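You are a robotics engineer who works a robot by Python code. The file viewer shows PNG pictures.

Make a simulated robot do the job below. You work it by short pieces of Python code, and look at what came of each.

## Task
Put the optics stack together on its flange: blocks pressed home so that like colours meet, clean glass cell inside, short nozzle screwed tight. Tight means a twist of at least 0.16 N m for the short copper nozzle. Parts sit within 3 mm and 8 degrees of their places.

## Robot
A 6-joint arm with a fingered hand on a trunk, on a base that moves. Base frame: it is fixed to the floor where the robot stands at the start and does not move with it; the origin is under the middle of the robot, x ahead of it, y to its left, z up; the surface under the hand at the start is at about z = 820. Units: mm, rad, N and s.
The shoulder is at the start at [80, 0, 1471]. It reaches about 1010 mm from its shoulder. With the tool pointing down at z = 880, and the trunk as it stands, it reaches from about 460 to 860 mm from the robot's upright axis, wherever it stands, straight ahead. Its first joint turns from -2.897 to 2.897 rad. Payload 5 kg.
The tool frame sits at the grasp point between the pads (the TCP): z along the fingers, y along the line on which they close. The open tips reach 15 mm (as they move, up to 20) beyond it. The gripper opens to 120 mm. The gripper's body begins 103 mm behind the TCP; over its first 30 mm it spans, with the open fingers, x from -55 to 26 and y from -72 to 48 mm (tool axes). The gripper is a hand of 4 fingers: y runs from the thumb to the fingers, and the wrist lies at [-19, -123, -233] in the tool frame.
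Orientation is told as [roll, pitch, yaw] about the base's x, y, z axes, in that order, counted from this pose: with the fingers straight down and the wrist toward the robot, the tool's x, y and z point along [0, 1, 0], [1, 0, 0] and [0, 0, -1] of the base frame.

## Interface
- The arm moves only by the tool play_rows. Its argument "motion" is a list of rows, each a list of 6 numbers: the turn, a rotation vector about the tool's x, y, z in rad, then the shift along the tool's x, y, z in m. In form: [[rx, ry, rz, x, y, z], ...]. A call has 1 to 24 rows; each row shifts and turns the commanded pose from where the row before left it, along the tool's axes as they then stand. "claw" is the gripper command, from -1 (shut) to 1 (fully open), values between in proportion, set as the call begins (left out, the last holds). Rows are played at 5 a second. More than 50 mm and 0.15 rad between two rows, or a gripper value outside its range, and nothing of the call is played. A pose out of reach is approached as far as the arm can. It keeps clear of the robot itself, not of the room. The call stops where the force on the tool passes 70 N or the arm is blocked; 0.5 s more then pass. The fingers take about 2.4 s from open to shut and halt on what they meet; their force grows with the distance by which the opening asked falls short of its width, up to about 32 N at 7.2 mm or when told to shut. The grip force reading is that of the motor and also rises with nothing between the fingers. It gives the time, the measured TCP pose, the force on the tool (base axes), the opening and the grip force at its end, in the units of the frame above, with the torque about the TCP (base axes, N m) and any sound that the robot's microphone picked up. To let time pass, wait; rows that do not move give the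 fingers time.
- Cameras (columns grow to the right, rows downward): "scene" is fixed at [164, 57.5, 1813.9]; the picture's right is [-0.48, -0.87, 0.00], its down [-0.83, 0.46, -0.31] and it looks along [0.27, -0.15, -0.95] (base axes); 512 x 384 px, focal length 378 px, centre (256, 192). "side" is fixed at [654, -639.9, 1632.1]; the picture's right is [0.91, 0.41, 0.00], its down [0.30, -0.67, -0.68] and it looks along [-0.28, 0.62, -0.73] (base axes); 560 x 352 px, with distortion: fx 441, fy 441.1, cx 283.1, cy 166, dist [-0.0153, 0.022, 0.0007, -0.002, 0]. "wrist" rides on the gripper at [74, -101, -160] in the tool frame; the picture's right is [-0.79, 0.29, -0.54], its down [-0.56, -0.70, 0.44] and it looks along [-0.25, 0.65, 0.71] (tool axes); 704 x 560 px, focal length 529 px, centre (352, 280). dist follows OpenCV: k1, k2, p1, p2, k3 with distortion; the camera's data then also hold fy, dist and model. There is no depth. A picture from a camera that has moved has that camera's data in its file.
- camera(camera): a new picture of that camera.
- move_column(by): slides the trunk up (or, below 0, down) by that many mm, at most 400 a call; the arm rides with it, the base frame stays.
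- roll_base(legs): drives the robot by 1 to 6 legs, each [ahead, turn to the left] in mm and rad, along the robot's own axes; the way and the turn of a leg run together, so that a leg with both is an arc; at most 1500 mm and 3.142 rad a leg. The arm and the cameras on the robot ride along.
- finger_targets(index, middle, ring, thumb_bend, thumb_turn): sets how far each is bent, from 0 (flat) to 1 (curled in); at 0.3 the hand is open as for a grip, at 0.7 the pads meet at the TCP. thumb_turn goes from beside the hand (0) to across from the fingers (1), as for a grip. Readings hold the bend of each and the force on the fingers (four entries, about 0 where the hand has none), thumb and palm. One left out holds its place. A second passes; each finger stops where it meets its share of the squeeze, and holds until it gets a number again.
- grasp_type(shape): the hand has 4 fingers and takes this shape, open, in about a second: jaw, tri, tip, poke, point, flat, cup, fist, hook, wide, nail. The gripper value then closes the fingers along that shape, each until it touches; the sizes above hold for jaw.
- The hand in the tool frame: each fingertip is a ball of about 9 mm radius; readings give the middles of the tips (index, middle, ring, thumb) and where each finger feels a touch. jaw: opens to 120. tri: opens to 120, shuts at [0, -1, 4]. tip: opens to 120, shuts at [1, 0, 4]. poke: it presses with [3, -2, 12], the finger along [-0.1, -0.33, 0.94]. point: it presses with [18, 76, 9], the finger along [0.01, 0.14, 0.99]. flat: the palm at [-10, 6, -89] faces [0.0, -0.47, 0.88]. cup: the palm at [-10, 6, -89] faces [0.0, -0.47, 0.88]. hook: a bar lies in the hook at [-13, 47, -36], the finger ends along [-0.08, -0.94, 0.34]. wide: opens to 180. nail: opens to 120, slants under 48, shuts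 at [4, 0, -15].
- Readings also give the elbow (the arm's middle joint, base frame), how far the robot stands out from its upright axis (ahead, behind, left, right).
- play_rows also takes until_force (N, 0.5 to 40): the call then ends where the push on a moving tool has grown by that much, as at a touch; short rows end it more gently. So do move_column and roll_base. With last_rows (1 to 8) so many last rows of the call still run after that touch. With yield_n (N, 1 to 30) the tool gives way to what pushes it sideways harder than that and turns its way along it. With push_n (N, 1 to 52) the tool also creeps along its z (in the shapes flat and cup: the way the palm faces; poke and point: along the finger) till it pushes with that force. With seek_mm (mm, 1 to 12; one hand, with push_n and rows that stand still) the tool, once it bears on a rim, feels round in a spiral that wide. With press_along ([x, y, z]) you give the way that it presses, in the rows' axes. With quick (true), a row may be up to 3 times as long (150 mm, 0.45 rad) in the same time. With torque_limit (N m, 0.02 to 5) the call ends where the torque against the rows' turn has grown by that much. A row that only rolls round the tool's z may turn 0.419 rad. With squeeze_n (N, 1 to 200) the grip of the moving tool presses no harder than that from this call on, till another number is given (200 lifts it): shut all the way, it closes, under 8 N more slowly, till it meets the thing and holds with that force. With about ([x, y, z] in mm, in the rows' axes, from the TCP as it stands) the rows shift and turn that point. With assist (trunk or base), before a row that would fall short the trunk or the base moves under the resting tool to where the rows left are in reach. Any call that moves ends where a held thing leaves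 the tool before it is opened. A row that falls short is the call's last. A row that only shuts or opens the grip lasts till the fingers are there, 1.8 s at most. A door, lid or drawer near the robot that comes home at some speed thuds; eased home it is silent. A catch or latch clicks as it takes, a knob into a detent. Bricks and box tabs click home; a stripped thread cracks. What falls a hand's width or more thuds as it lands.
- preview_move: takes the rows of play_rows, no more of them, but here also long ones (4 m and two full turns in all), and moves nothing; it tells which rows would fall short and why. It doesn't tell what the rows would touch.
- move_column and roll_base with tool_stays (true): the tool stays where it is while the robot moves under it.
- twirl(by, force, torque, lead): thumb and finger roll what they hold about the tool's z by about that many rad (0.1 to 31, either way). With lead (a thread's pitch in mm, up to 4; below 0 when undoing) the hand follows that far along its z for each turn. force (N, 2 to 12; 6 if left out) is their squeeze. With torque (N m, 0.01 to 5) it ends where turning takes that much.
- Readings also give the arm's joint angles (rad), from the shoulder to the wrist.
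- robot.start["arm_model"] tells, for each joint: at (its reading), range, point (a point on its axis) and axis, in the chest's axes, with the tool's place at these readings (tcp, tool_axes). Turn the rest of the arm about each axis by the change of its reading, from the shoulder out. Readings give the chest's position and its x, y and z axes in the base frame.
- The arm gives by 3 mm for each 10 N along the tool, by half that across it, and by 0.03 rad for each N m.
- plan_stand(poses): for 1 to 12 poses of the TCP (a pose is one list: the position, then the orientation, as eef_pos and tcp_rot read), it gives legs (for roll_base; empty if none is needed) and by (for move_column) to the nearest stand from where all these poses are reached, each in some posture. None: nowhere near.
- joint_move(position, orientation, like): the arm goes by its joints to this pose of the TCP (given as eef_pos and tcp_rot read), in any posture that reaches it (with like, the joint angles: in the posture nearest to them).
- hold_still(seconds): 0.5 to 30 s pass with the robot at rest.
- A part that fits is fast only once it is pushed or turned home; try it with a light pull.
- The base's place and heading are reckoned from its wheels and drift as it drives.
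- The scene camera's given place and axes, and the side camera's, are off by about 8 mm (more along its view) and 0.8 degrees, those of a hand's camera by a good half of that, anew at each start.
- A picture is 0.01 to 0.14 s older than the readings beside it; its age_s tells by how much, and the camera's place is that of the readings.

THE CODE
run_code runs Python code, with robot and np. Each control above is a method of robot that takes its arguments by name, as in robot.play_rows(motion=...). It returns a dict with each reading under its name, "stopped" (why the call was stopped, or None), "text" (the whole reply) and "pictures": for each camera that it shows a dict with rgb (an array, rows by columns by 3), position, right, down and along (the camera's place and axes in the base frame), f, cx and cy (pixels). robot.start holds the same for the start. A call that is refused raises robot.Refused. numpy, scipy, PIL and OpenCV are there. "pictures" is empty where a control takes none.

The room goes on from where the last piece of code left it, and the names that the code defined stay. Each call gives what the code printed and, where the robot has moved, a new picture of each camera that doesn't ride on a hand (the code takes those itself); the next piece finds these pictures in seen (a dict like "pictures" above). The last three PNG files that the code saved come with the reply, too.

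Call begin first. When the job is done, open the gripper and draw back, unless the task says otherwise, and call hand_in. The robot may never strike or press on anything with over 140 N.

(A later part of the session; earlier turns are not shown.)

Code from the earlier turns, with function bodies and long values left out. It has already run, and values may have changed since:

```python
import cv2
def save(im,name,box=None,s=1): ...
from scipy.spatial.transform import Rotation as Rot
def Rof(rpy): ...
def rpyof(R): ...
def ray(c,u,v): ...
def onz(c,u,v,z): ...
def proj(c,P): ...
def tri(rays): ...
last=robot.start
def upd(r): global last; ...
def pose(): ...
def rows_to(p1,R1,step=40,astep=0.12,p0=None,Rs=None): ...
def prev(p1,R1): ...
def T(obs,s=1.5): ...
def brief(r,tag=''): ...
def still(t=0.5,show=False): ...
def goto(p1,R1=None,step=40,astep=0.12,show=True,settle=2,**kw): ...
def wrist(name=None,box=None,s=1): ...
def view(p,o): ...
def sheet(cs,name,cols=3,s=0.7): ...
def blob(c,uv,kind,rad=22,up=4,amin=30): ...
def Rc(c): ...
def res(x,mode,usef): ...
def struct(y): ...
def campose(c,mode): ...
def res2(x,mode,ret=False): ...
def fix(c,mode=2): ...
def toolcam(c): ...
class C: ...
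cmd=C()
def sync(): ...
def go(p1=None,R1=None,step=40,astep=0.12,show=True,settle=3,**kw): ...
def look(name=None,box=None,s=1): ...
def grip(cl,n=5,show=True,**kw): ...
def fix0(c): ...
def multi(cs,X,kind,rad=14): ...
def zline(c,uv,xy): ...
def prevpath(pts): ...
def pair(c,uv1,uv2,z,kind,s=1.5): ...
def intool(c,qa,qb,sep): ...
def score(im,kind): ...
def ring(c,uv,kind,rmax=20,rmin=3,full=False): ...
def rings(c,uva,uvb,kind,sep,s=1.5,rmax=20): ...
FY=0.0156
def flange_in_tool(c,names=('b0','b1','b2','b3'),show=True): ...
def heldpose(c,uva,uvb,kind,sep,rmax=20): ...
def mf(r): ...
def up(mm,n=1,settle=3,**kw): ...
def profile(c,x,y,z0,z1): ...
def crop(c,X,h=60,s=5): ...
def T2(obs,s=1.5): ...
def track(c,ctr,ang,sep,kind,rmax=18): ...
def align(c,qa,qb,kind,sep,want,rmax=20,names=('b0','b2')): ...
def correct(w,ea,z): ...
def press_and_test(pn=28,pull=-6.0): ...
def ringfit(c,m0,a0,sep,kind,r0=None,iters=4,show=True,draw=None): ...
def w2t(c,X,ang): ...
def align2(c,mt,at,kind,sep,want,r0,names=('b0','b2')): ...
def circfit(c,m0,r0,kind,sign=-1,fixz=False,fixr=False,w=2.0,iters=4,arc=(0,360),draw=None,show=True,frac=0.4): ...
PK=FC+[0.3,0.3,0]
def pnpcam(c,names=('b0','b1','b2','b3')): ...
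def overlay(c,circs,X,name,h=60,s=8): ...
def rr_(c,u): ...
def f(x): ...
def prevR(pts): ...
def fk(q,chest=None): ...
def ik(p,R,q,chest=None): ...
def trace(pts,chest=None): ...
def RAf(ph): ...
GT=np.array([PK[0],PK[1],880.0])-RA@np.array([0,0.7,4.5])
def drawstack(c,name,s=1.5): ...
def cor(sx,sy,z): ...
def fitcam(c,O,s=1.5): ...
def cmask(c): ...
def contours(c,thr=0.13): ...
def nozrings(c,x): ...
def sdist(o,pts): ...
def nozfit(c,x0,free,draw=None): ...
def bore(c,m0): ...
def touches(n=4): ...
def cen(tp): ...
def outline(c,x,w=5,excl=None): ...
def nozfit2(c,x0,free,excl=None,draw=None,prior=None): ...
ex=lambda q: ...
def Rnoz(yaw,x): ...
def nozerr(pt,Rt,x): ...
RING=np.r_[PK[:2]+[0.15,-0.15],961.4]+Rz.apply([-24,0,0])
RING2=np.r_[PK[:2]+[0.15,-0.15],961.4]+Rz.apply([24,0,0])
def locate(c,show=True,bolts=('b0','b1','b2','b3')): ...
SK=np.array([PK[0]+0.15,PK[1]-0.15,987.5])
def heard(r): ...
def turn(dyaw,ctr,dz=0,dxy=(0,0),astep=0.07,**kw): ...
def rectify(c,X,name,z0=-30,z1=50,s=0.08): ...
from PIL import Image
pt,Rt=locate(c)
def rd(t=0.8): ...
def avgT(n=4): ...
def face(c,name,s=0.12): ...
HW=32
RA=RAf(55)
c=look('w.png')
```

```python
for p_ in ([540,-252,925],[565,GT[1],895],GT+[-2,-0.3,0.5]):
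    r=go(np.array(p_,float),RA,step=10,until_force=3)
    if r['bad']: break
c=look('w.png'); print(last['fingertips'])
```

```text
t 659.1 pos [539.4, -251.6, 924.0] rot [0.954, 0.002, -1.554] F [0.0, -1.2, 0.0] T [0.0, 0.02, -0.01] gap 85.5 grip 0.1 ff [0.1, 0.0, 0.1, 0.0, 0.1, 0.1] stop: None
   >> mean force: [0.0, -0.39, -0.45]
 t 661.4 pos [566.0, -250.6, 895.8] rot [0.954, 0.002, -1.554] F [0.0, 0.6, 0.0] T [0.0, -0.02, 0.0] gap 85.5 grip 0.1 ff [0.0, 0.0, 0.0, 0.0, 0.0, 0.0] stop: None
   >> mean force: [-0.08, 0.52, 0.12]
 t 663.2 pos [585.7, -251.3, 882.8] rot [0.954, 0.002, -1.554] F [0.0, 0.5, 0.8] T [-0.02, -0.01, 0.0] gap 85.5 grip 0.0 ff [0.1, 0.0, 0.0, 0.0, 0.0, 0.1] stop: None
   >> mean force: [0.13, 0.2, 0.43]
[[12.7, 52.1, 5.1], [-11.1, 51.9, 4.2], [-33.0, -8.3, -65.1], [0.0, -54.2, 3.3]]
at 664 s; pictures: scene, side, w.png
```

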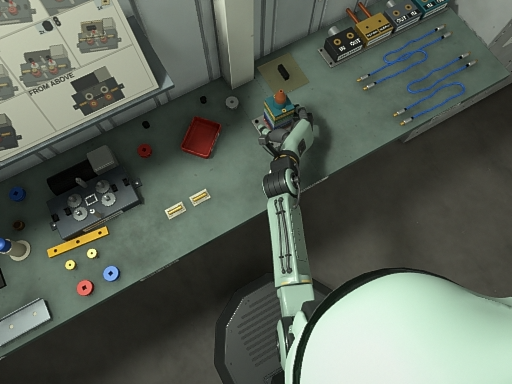

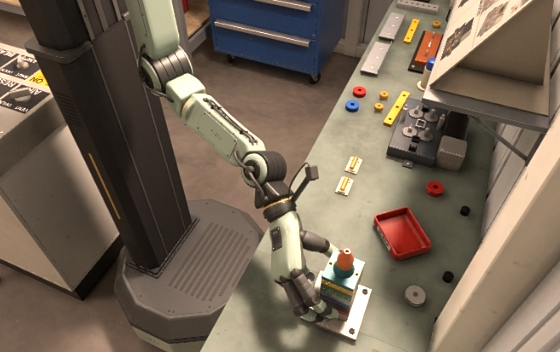

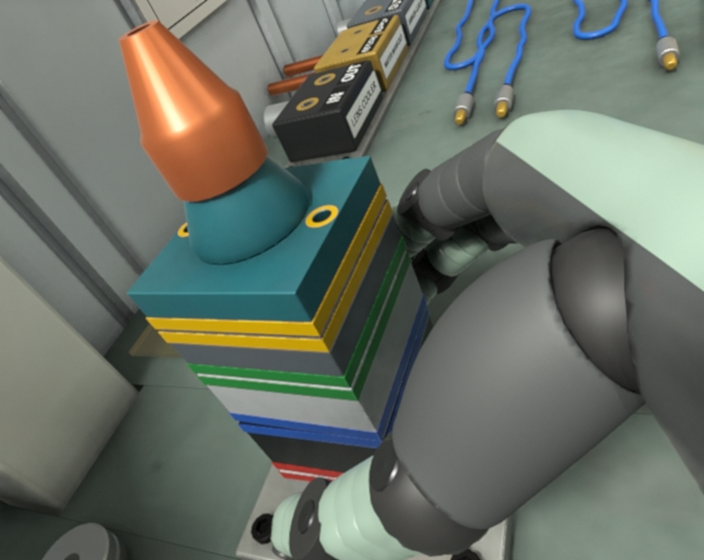

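```python
grip(0.03,n=4,show=False); r=grip(-1,n=6,squeeze_n=20)
if not heard(r):
    r=go(cmd.p+[0,0,-9],step=0.8,until_force=8,settle=0)
r=still(0.7,True)
c=look('w.png')
```

```text
t 667.6 pos [585.9, -251.8, 882.6] rot [0.955, 0.0, -1.556] F [0.7, -1.2, 0.4] T [0.0, -0.03, -0.01] gap 52.1 grip 20.4 ff [9.6, 9.5, 0.0, 0.1, 17.6, 0.1] stop: None
   >> mean force: [0.29, -0.83, -0.01] | touch: [[11.0, 29.7, 4.5], [-11.1, 28.6, 4.9], -, [-0.5, -27.7, 2.5]]
   tips [[11.4, 36.1, 4.9], [-11.4, 36.4, 5.0], [-32.7, -6.1, -78.2], [-0.7, -35.0, 2.9]]
 t 669.8 pos [585.9, -251.6, 882.3] rot [0.957, -0.002, -1.556] F [-2.3, -2.8, 1.4] T [-0.07, 0.0, -0.03] gap 52.0 grip 19.8 ff [9.9, 10.1, 0.1, 0.0, 17.9, 0.0] stop: stopped in row 8: the force on the tool changed by as much as was asked; the commanded pose now lies on the row's line, as far along as the tool got
   >> touch: [[11.2, 30.4, 5.1], [-11.4, 30.3, 4.3], -, [0.0, -27.4, 3.5]] | stopped in row 8: the force on the tool changed by as much as was asked; the commanded pose now lies on the row's line, as far along as the tool got
still t 671.0 pos [586.0, -251.6, 882.3] rot [0.957, -0.002, -1.556] F [-2.4, -1.4, 1.6] T [-0.02, 0.03, -0.02] gap 52.0 grip 20.0 ff [9.8, 10.0, 0.0, 0.0, 18.1, 0.0] stop: None
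   >> mean force: [-2.27, -1.66, 1.97] | touch: [[12.1, 30.2, 5.2], [-11.7, 30.2, 5.0], -, [0.3, -28.5, 2.9]]
at 671 s; pictures: scene, side, w.png
```

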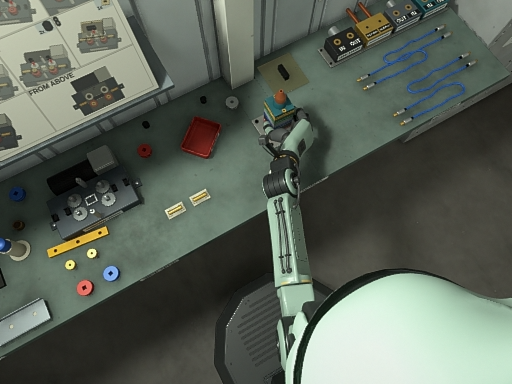

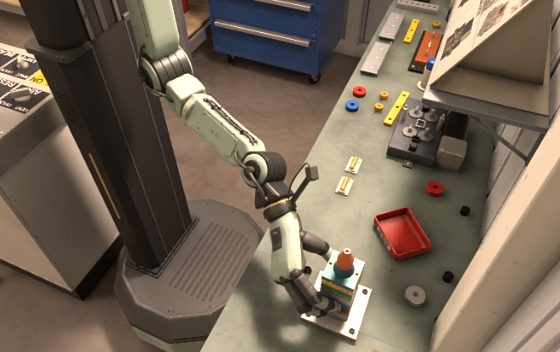

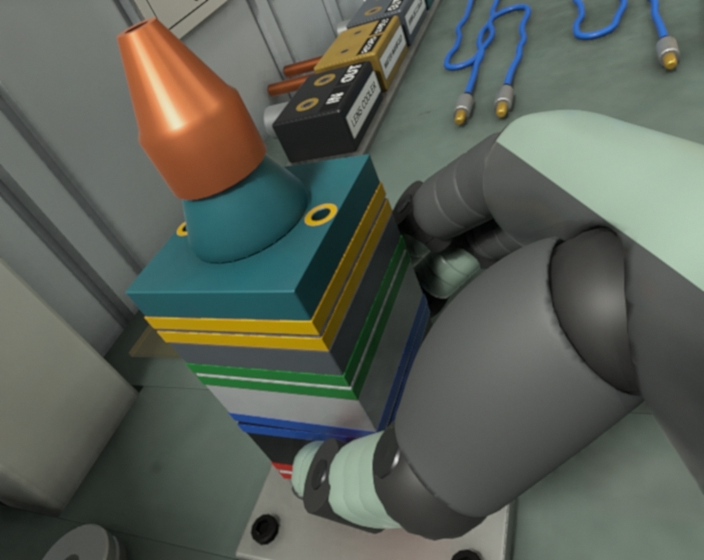

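```python
p0=cmd.p.copy();pics=[c]
for k in range(1,12):
    r=go(p0+[0,0,k*1.0],show=False,settle=4)
    print(k,r['eef_pos'],r.get('mean force'),r['torque'],r['finger_gap'],heard(r))
    if mf(r)[2]<-6: pics.append(look())
    if mf(r)[2]<-12 or heard(r) or r['eef_pos'][2]-p0[2]>4.5: break
a=np.hstack([pics[0]['rgb'][380:520,210:410],pics[-1]['rgb'][380:520,210:410]])
Image.fromarray(a).resize((1600,560),Image.BICUBIC).save('a.png')
```

```text
1 [586.0, -251.6, 882.4] [-2.5, -1.56, 1.12] [-0.03, 0.0, 0.01] 52.0 []
2 [586.1, -251.6, 882.7] [-2.35, -1.46, -0.06] [0.02, 0.01, -0.06] 52.3 []
3 [586.2, -251.6, 882.9] [-2.29, -1.82, -2.13] [0.02, -0.01, -0.09] 52.0 []
4 [586.1, -251.5, 883.0] [-1.46, -2.81, -2.88] [-0.02, 0.06, 0.0] 52.0 []
5 [586.1, -251.5, 883.1] [-1.02, -2.82, -4.4] [0.04, 0.02, -0.06] 52.0 []
6 [586.2, -251.5, 883.3] [-0.36, -3.51, -5.7] [0.05, 0.02, -0.12] 52.0 []
7 [586.2, -252.9, 883.9] [-1.33, -1.32, -9.69] [0.14, 0.04, -0.16] 51.5 []
8 [586.2, -253.0, 883.9] [-2.54, -1.99, -11.86] [0.08, 0.02, -0.09] 51.6 []
9 [586.6, -252.4, 885.0] [-2.55, 0.03, -14.2] [0.03, 0.01, -0.07] 51.1 []
at 683 s; pictures: scene, side, a.png
```

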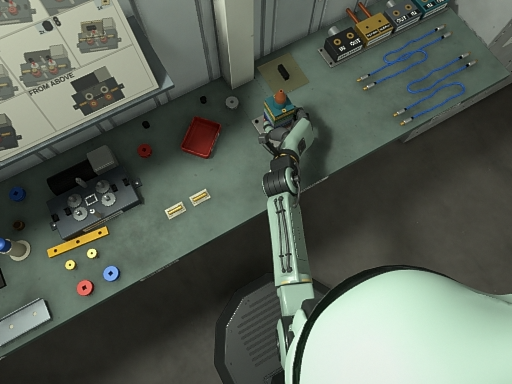

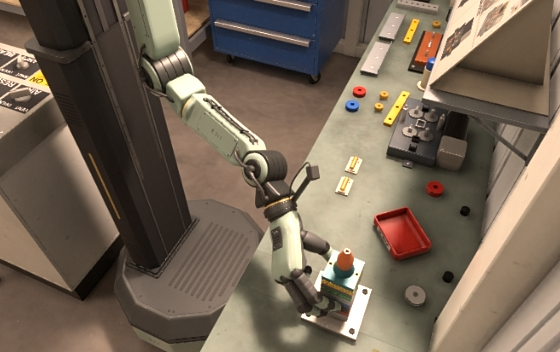

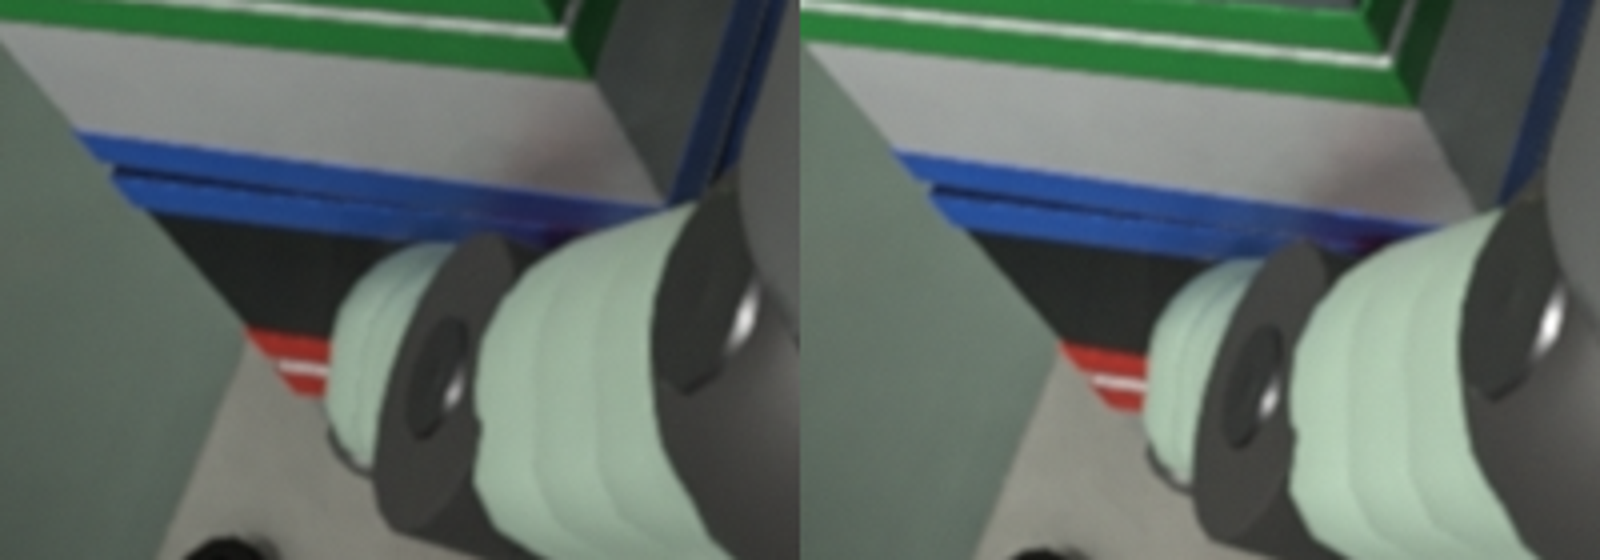

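```python
go(p0+[0,0,1.5],step=1.5)
grip(0.45,n=6)
go([565,GT[1],897],RA,step=10,until_force=3)
go([530,-252,935],RA,step=15)
r=upd(robot.grasp_type(shape='tip'))
grip(0.4,n=4)
go([545,-252,965],RA,step=15,until_force=3)
c=look('w.png')
s=robot.camera(camera='side')['pictures']['side']
Image.fromarray(s['rgb'][180:345,230:385]).resize((930,990),Image.BICUBIC).save('b.png')
```

```text
t 684.5 pos [586.9, -252.6, 883.4] rot [0.957, -0.003, -1.555] F [-5.1, -1.8, 0.1] T [-0.07, 0.03, 0.06] gap 51.1 grip 20.0 ff [9.9, 10.4, 0.0, 0.0, 18.4, 0.0] stop: None
   >> mean force: [-5.34, -2.01, -0.1] | touch: [[10.9, 29.5, 5.2], [-10.9, 29.7, 3.3], -, [0.5, -29.5, 2.9]]
 t 687.5 pos [586.8, -252.7, 883.3] rot [0.957, -0.003, -1.555] F [-0.1, 0.3, -0.8] T [0.0, 0.01, 0.0] gap 88.5 grip 0.0 ff [0.0, 0.0, 0.0, 0.0, 0.0, 0.0] stop: None
   >> mean force: [-0.77, -0.11, -0.94]
   tips [[11.8, 52.1, 5.1], [-10.5, 51.2, 5.0], [-33.2, -7.9, -64.5], [-0.2, -54.3, 3.3]]
 t 689.3 pos [565.7, -251.0, 895.5] rot [0.957, -0.003, -1.555] F [-0.1, 0.2, 0.0] T [-0.01, 0.01, -0.01] gap 88.5 grip 0.1 ff [0.0, 0.0, 0.1, 0.0, 0.0, 0.0] stop: None
   >> mean force: [0.11, 0.07, 0.39]
 t 690.8 pos [528.8, -249.9, 933.9] rot [0.957, -0.003, -1.555] F [-0.1, -0.3, 0.0] T [0.01, 0.02, -0.02] gap 88.5 grip 0.0 ff [0.0, 0.1, 0.1, 0.1, 0.1, 0.0] stop: None
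   >> mean force: [-0.19, 0.17, 0.13]
 t 693.5 pos [528.7, -249.9, 933.9] rot [0.957, -0.003, -1.555] F [-0.5, -0.4, 0.2] T [0.0, 0.0, -0.02] gap 81.3 grip 0.1 ff [0.1, 0.0, 0.0, 0.0, 0.0, 0.1] stop: None
   >> mean force: [0.03, -0.06, 0.0]
   tips [[0.1, 51.0, 4.2], [-11.9, -4.5, -54.9], [-33.2, -7.9, -64.5], [-0.1, -51.7, 2.6]]
 t 695.6 pos [545.3, -249.7, 963.8] rot [0.957, -0.003, -1.555] F [-0.5, -0.4, -0.5] T [-0.01, -0.01, 0.0] gap 81.3 grip 0.0 ff [0.0, 0.1, 0.1, 0.1, 0.0, 0.1] stop: None
   >> mean force: [0.11, 0.09, 0.05]
at 696 s; pictures: scene, side, w.png, b.png
```

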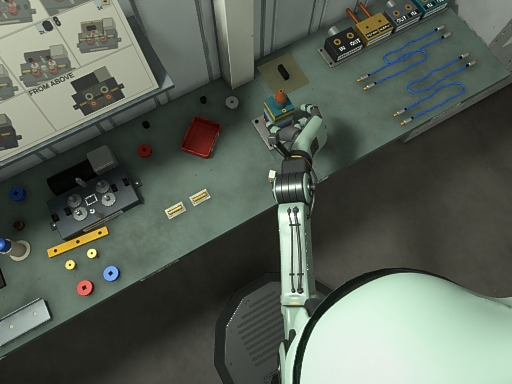

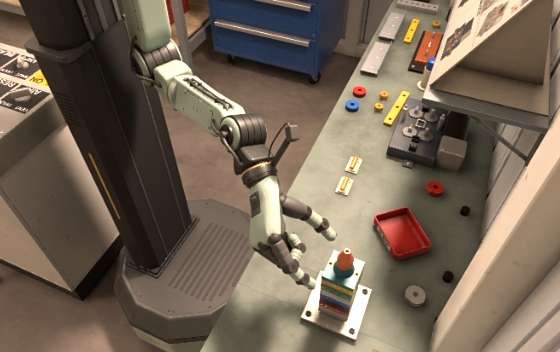

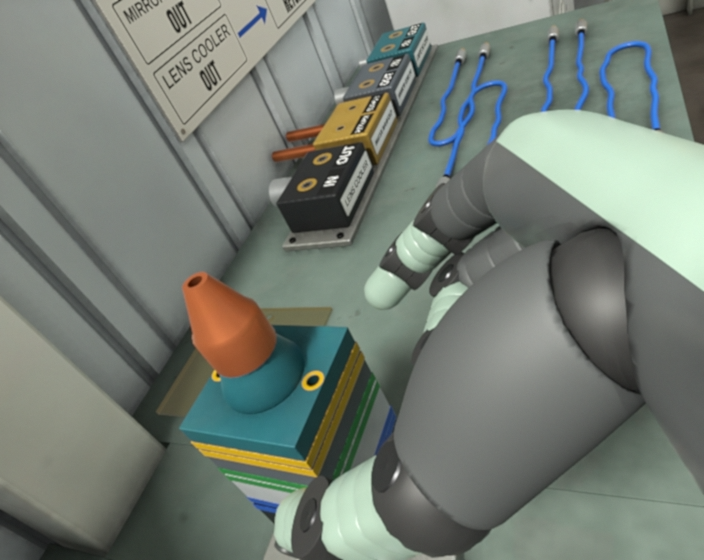

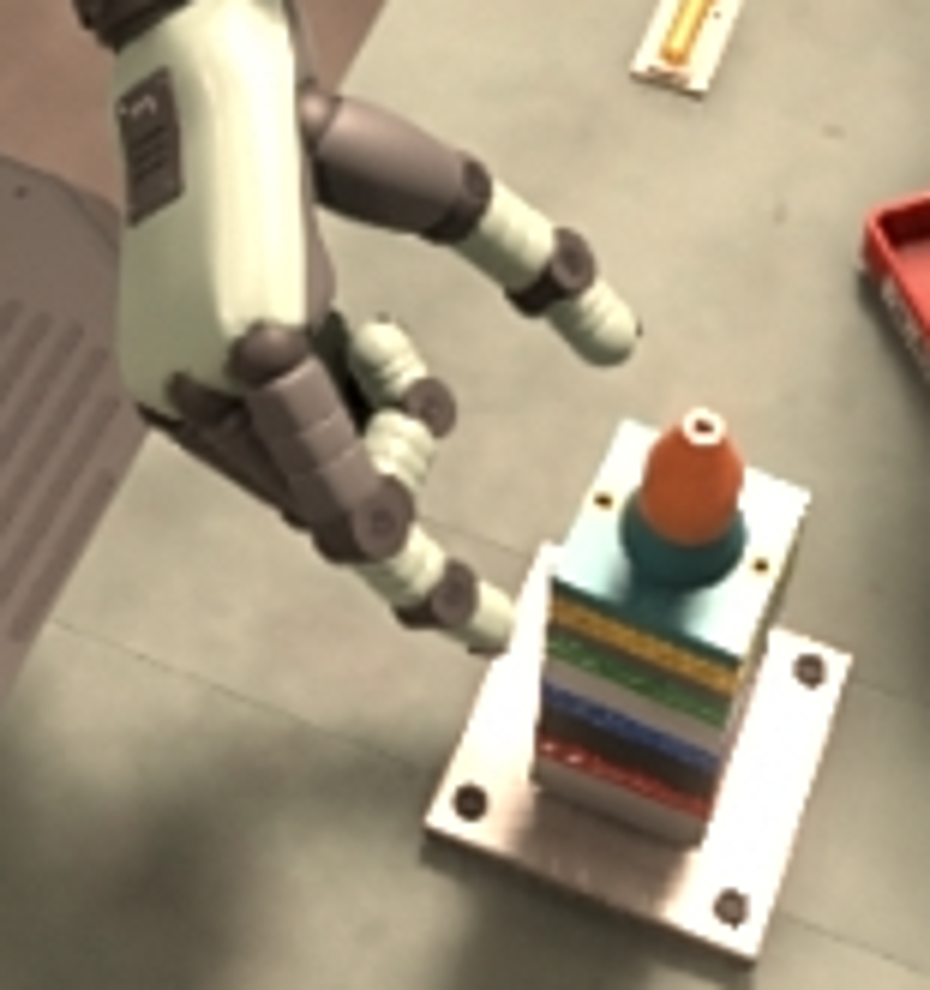

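```python
for p_ in ([570,-252.5,958],[587.5,-252.5,955.8]):
    r=go(np.array(p_,float),RA,step=5,until_force=2.5)
    if r['bad']: break
c=look('w.png'); pt,Rt=locate(c,bolts=())
print([ (pt+Rt@np.array(last['fingertips'][i])).round(1) for i in (0,3)])
```

```text
t 698.1 pos [572.1, -251.0, 956.9] rot [0.957, -0.003, -1.555] F [-0.8, -0.6, -0.2] T [0.01, -0.02, -0.03] gap 81.3 grip 0.0 ff [0.0, 0.0, 0.0, 0.0, 0.0, 0.1] stop: None
   >> mean force: [0.27, 0.08, 0.0]
 t 699.7 pos [587.9, -251.3, 953.6] rot [0.957, -0.003, -1.555] F [0.0, -0.5, 0.2] T [-0.02, -0.01, -0.02] gap 81.3 grip 0.1 ff [0.0, 0.0, 0.0, 0.0, 0.1, 0.0] stop: None
   >> mean force: [0.09, -0.01, 0.02]
Traceback (most recent call last):
  File "code124", line 4, in <module>
    c=look('w.png'); pt,Rt=locate(c,bolts=())
                           ~~~~~~^^^^^^^^^^^^
  File "code95", line 20, in locate
    s=least_squares(lambda x:np.r_[np.concatenate([proj(mk(x),X)-q for X,q in ob])/0.4,x[:3]/1.2,x[3:]/2.0],np.zeros(6))
  File "code95", line 20, in <lambda>
    s=least_squares(lambda x:np.r_[np.concatenate([proj(mk(x),X)-q for X,q in ob])/0.4,x[:3]/1.2,x[3:]/2.0],np.zeros(6))
                                   ~~~~~~~~~~~~~~^^^^^^^^^^^^^^^^^^^^^^^^^^^^^^^^^
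ValueError: need at least one array to concatenate
at 700 s; pictures: scene, side, w.png
```

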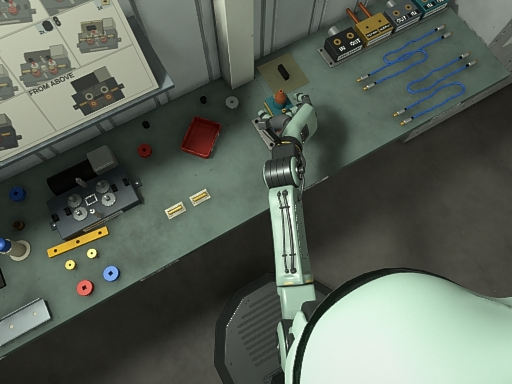

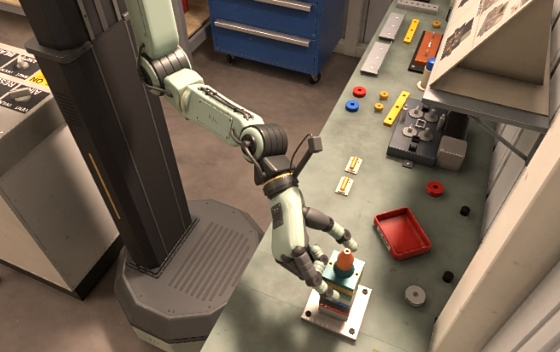

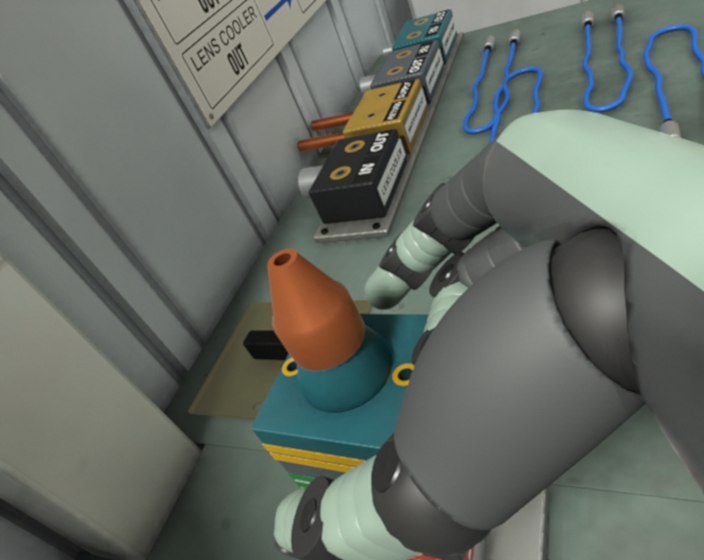

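```python
Rf=Rot.from_rotvec([0,0,FY]).as_matrix()
def SP(a,b,z): return np.r_[PK[:2],z]+Rf@np.array([a,b,0.])
def ov(c,name,box=(220,230,470,560),s=3,hw=28.5):
    im=cv2.resize(c['rgb'],None,fx=s,fy=s,interpolation=cv2.INTER_CUBIC)
    for z in (862.4,897.4,924.6,946.3,961.4):
        P_=[SP(hw,hw,z),SP(-hw,hw,z),SP(-hw,-hw,z)]+([SP(hw,-hw,z),SP(hw,hw,z)] if z>960 else [])
        for a,b in zip(P_[:-1],P_[1:]):
            for t in np.linspace(0,1,25): cv2.circle(im,tuple(int(v) for v in proj(c,a*(1-t)+b*t)*s),2,(255,0,255),-1)
    for X in (RING,RING2,np.r_[SK[:2],1018.5]): cv2.circle(im,tuple(int(v) for v in proj(c,X)*s),3,(255,255,255),-1)
    p,R=pose(); tip=p+R@np.array(last['fingertips'][3]); q=tip.copy(); q[1]=PK[1]+hw
    cv2.circle(im,tuple(int(v) for v in proj(c,q)*s),5,(0,255,255),-1); cv2.circle(im,tuple(int(v) for v in proj(c,tip)*s),5,(255,0,0),-1)
    print('tips',[(p+R@np.array(t_)).round(1) for t_ in last['fingertips']])
    Image.fromarray(im[box[1]*s:box[3]*s,box[0]*s:box[2]*s]).save(name)
ov(c,'a.png')
```

```text
tips [array([ 592.1, -302.3,  951.5]), array([ 536. , -247.7,  975.6]), array([ 515.8, -244.6,  963.7]), array([ 589.1, -199.7,  952. ])]
at 700 s; pictures: a.png
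```

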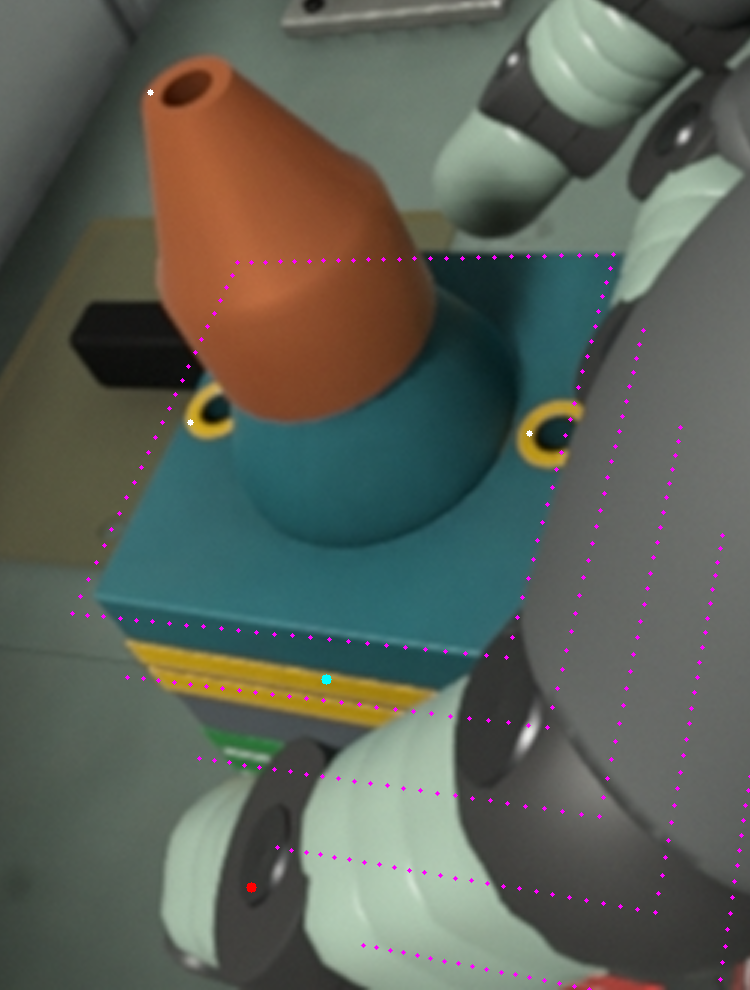

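```python
go(cmd.p+[-1.5,-0.5,3.0],step=2)
grip(0.05,n=4,show=False); r=grip(-1,n=8,squeeze_n=7)
r=rd()
r=grip(-1,n=4,squeeze_n=16,show=False); r=rd()
c=look('w.png'); ov(c,'a.png')
```

```text
t 701.3 pos [586.5, -252.9, 956.0] rot [0.957, -0.003, -1.555] F [-0.5, -0.7, 0.2] T [0.0, -0.01, -0.03] gap 81.3 grip 0.1 ff [0.0, 0.0, 0.0, 0.0, 0.0, 0.0] stop: None
   >> mean force: [0.29, 0.18, 0.05]
 t 705.4 pos [586.6, -253.1, 955.9] rot [0.957, -0.003, -1.555] F [0.2, -0.6, -0.1] T [-0.03, 0.0, 0.0] gap 53.7 grip 6.7 ff [6.7, 0.0, 0.0, 0.1, 5.7, 0.0] stop: None
   >> mean force: [0.01, -0.48, -0.08] | touch: [[-0.4, 29.6, 4.3], -, -, [0.5, -28.8, 2.8]]
   tips [[0.2, 35.4, 5.3], [-12.1, -2.8, -69.2], [-33.3, -5.2, -78.1], [0.6, -36.0, 3.0]]
   F [0.06, -0.97, 0.17] T [-0.01, -0.03, -0.04] ff [6.5, 0.1, 0.0, 0.0, 5.7, 0.0] yaw [0.957, -0.003, -1.555] touch [[0.4, 29.8, 5.5], None, None, [-1.3, -29.0, 2.8]] []
   F [1.09, -0.65, -0.19] T [-0.02, -0.04, -0.01] ff [15.5, 0.1, 0.1, 0.0, 14.9, 0.0] yaw [0.957, -0.003, -1.555] touch [[0.0, 29.0, 5.2], None, None, [-0.1, -28.5, 3.4]] []
tips [array([ 592.1, -288. ,  952.8]), array([ 523.2, -251.1,  985.9]), array([ 503.7, -248.1,  973.6]), array([ 589. , -217.2,  953.8])]
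at 708 s; pictures: scene, side, w.png, a.png
```

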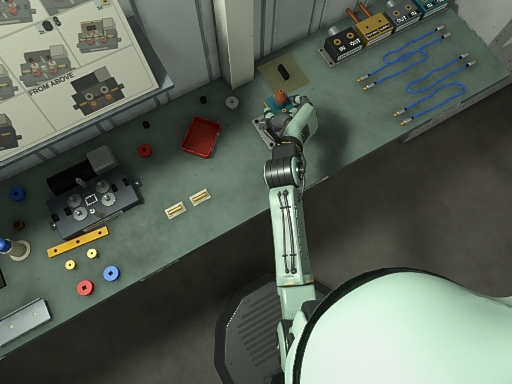

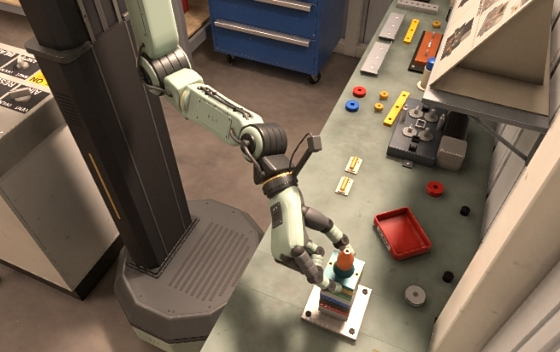

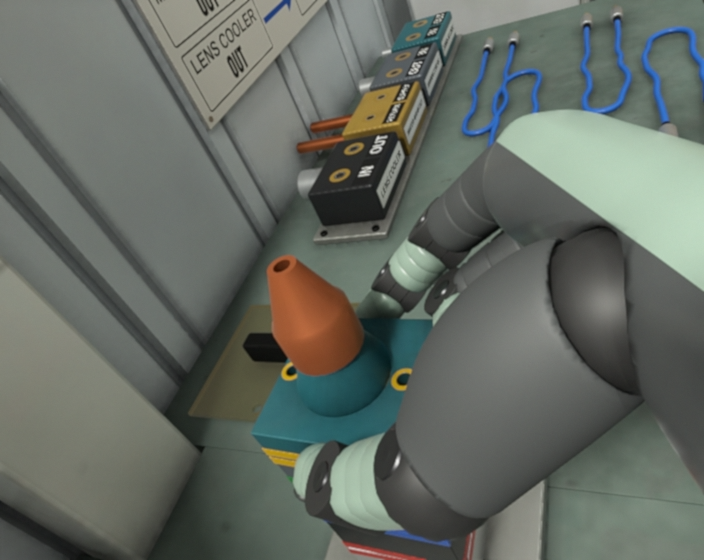

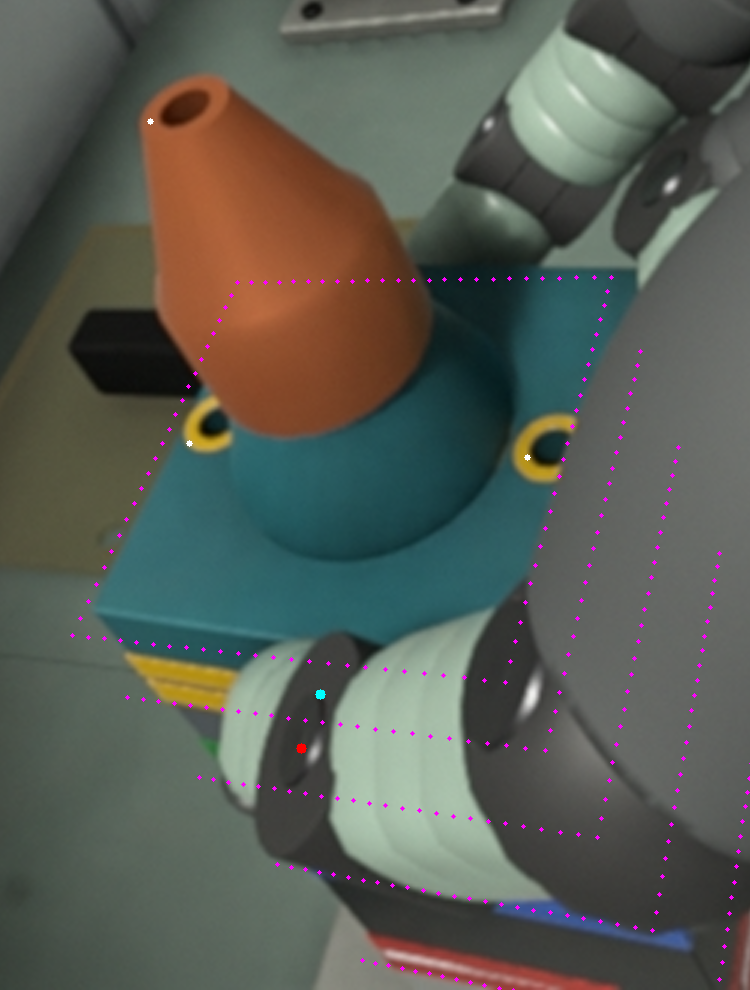

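```python
p0=cmd.p.copy();z0=last['eef_pos'][2];pics=[c]
for k in range(1,10):
    r=go(p0+[0,0,k*1.0],show=False,settle=5)
    print(k,r['eef_pos'],r.get('mean force'),r['torque'],r['finger_gap'],heard(r))
    pics.append(look())
    if mf(r)[2]<-9 or heard(r) or r['eef_pos'][2]-z0>3.0: break
a=np.hstack([pics[0]['rgb'][400:560,240:480],pics[-1]['rgb'][400:560,240:480]])
Image.fromarray(a).resize((1680,560),Image.BICUBIC).save('a.png')
```

```text
1 [586.8, -253.0, 956.1] [1.42, -0.42, 0.15] [-0.01, 0.01, -0.01] 52.3 []
2 [587.5, -252.0, 956.9] [1.25, -0.95, -2.11] [0.04, -0.01, -0.06] 52.2 []
3 [586.6, -252.2, 959.0] [0.32, 0.43, -4.28] [0.01, 0.0, 0.03] 51.9 []
at 714 s; pictures: scene, side, a.png
```

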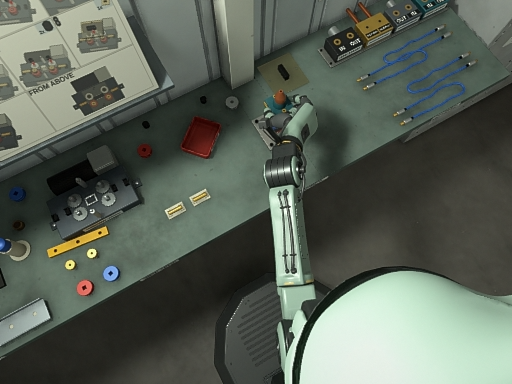

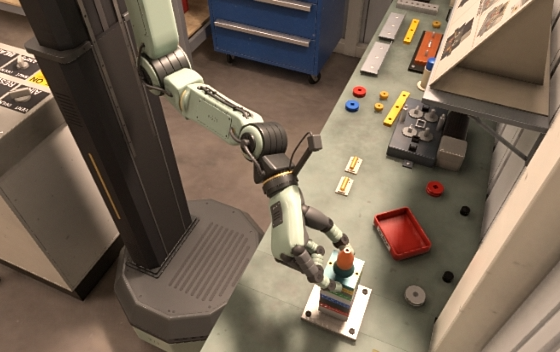

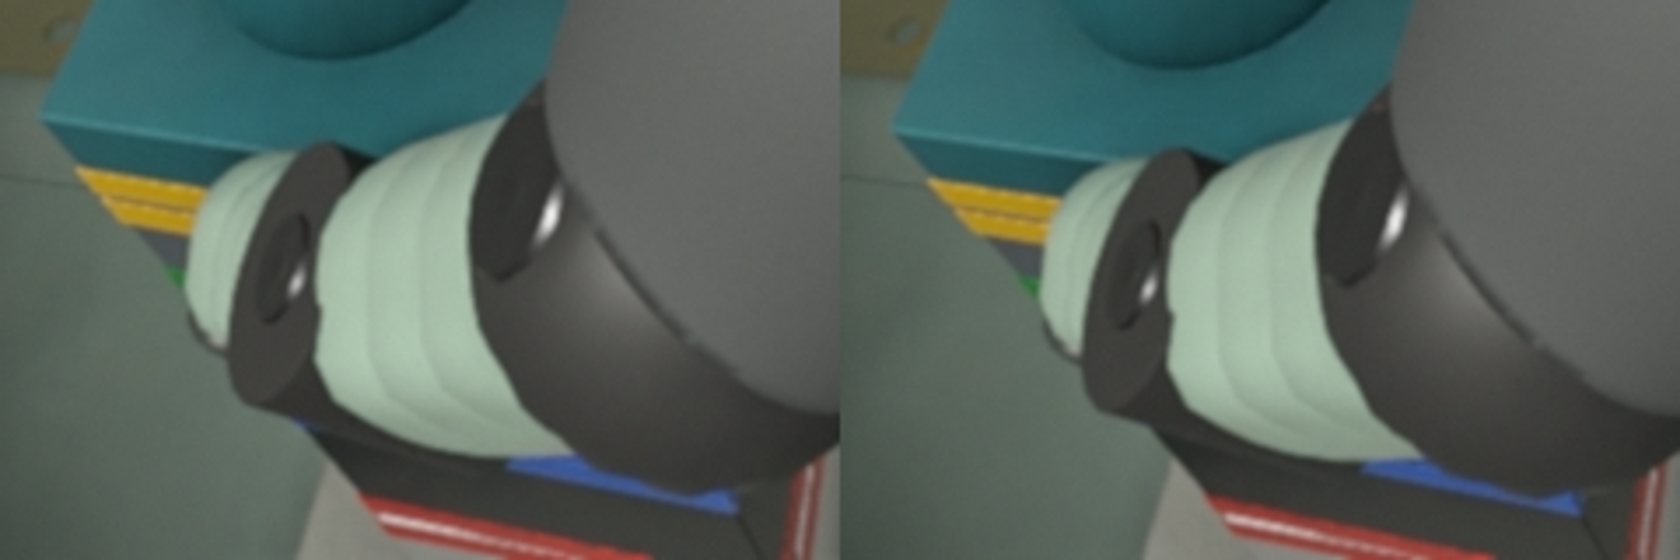

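```python
for k in range(4,9):
    r=go(p0+[0,0,k*1.0],show=False,settle=5)
    print(k,r['eef_pos'],r.get('mean force'),r['torque'],r['finger_gap'],heard(r))
    pics.append(look())
    if mf(r)[2]<-8.5 or heard(r) or r['eef_pos'][2]-z0>5.5: break
a=np.hstack([pics[0]['rgb'][400:560,240:480],pics[-1]['rgb'][400:560,240:480]])
Image.fromarray(a).resize((1680,560),Image.BICUBIC).save('a.png')
s=robot.camera(camera='side')['pictures']['side']
Image.fromarray(s['rgb'][240:345,290:385]).resize((760,840),Image.BICUBIC).save('b.png')
```

```text
4 [586.8, -251.7, 958.3] [0.05, -0.55, -6.52] [0.0, 0.04, 0.0] 52.0 []
5 [587.0, -251.8, 959.9] [0.38, -0.59, -6.74] [-0.05, 0.04, 0.04] 52.0 []
6 [587.4, -251.7, 961.1] [-0.32, -1.12, -7.09] [-0.05, -0.01, 0.04] 51.8 []
7 [586.9, -252.2, 963.2] [0.05, -0.76, -6.95] [-0.01, 0.0, 0.02] 51.8 []
at 721 s; pictures: scene, side, a.png, b.png
```

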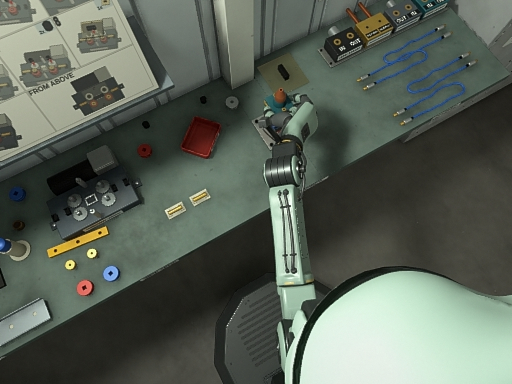

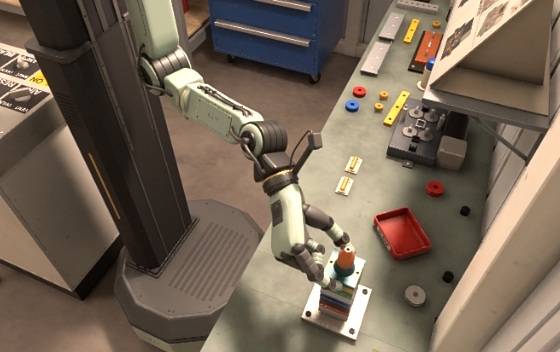

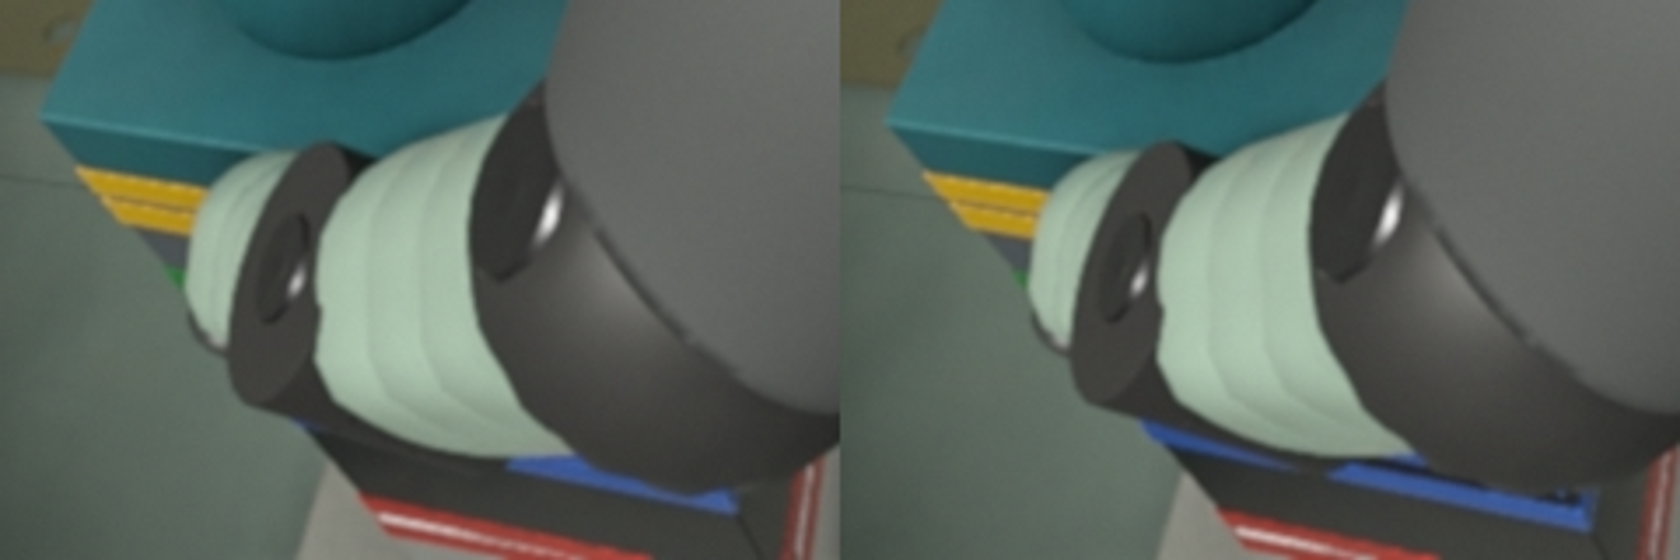

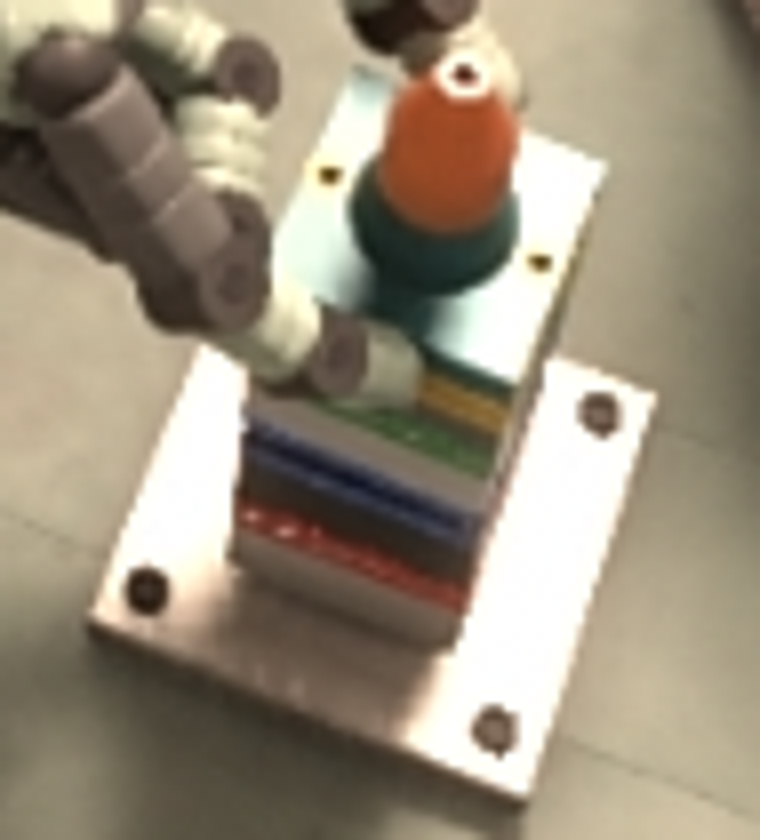

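```python
HL=[]
def upd(r):
    global last
    if 'eef_pos' in r: last=r
    h=[l for l in r.get('text','').split('\n') if 'heard' in l]
    if h: HL.append((r.get('clock'),h)); print('   !!!!',r.get('clock'),h)
    return r
r=go(p0+[0,0,0.5],step=0.8)
if not HL:
    r=go(cmd.p+[0,0,-9],step=0.8,until_force=8,settle=0)
r=rd()
c=look('w.png')
```

```text
t 723.7 pos [587.8, -252.7, 957.7] rot [0.959, -0.003, -1.556] F [0.1, -0.5, -3.9] T [-0.04, 0.03, 0.02] gap 51.9 grip 16.0 ff [15.6, 0.0, 0.1, 0.1, 14.9, 0.0] stop: None
   >> mean force: [-0.6, -0.92, -4.58] | touch: [[0.0, 29.5, 4.6], -, -, [0.0, -27.2, 2.9]]
 t 726.6 pos [587.2, -252.9, 955.4] rot [0.967, -0.009, -1.552] F [1.6, 0.5, 1.8] T [-0.02, 0.01, -0.01] gap 52.3 grip 16.1 ff [16.4, 0.0, 0.1, 0.0, 16.1, 0.0] stop: stopped in row 12: the force on the tool changed by as much as was asked; the commanded pose now lies on the row's line, as far along as the tool got
   >> touch: [[-0.2, 28.5, 5.5], -, -, [0.5, -29.1, 3.1]] | stopped in row 12: the force on the tool changed by as much as was asked; the commanded pose now lies on the row's line, as far along as the tool got
   F [0.51, 0.23, 3.07] T [-0.02, 0.0, 0.0] ff [16.3, 0.0, 0.0, 0.0, 16.3, 0.1] yaw [0.961, -0.004, -1.553] touch [[1.4, 29.1, 4.6], None, None, [-0.3, -29.1, 2.7]] []
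at 728 s; pictures: scene, side, w.png
```

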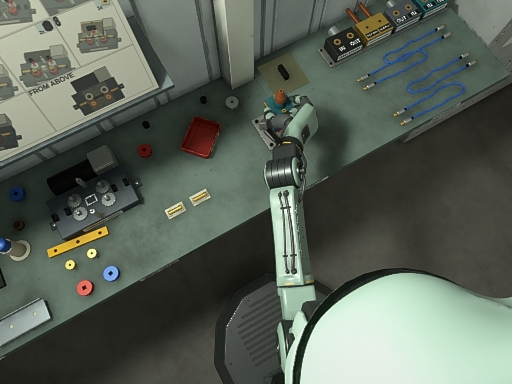

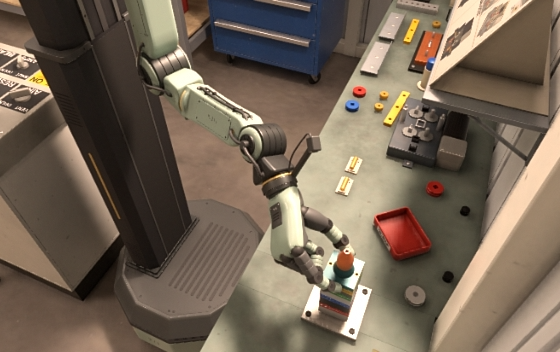

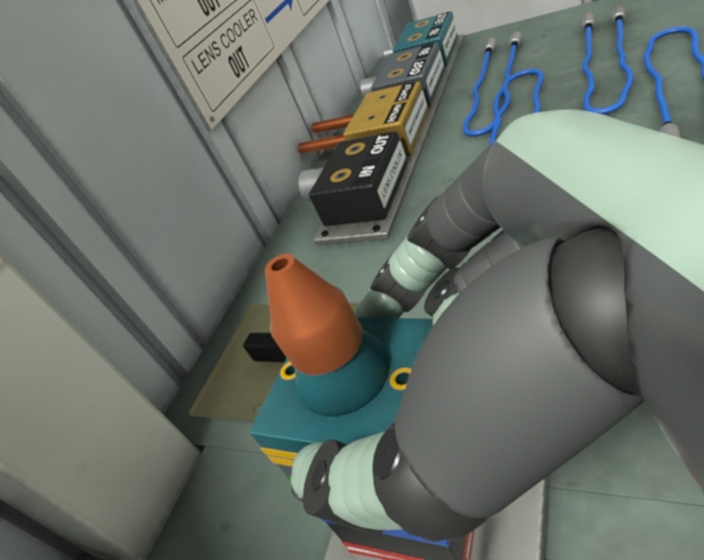

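```python
go(cmd.p+[0,0,1.5],step=1.5)
grip(0.3,n=5,show=False)
go([586.5,-252.8,992.5],RA,step=8,until_force=2.5)
grip(-0.3,n=5)
c=look('w.png')
p,R=pose()
x0=np.r_[R.T@(np.r_[SK[:2],980.]-p),0,0,13.8,38]
im=cv2.resize(c['rgb'],None,fx=3,fy=3,interpolation=cv2.INTER_CUBIC)
for off,col in (([0,0,0],(255,0,255)),([-3,0,1.5],(0,255,255))):
    th=np.linspace(0,2*np.pi,60)
    for h,rad in ((0,13.8),(15.5,13.8),(38,5.2)):
        for q in proj(c,np.r_[SK[:2],980.+h]+off+rad*np.c_[np.cos(th),np.sin(th),0*th]): cv2.circle(im,tuple(int(v) for v in q*3),1,col,-1)
Image.fromarray(im[750:1680,660:1410]).save('a.png')
print([(p+R@np.array(t_)).round(1) for t_ in last['fingertips']])
```

```text
t 729.2 pos [587.4, -253.0, 955.9] rot [0.958, -0.003, -1.552] F [0.6, 0.0, -0.8] T [-0.04, -0.03, -0.02] gap 52.2 grip 15.9 ff [16.2, 0.0, 0.0, 0.0, 16.5, 0.1] stop: None
   >> mean force: [0.97, 0.55, 0.11] | touch: [[-0.5, 29.1, 5.3], -, -, [-0.2, -29.2, 2.7]]
 t 733.6 pos [586.1, -252.2, 993.5] rot [0.961, 0.002, -1.56] F [0.6, -0.1, -0.3] T [0.01, -0.04, -0.04] gap 77.2 grip 0.1 ff [0.0, 0.0, 0.1, 0.0, 0.0, 0.0] stop: None
   >> mean force: [-0.3, 0.14, -0.12]
 t 735.8 pos [586.1, -252.2, 993.4] rot [0.961, 0.002, -1.56] F [1.4, -0.7, 0.9] T [0.03, 0.0, 0.0] gap 40.1 grip 0.1 ff [0.0, 0.1, 0.0, 0.1, 0.0, 0.0] stop: None
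   >> mean force: [0.06, -0.07, -0.14]
   tips [[0.3, 30.8, 6.5], [-10.6, -4.8, -55.3], [-33.7, -7.5, -65.5], [-0.2, -31.5, 3.6]]
[array([ 591.9, -282.9,  989.9]), array([ 534.6, -248. , 1016.4]), array([ 513. , -245.5, 1003.3]), array([ 588.6, -220.7,  991.2])]
at 736 s; pictures: scene, side, w.png, a.png
```

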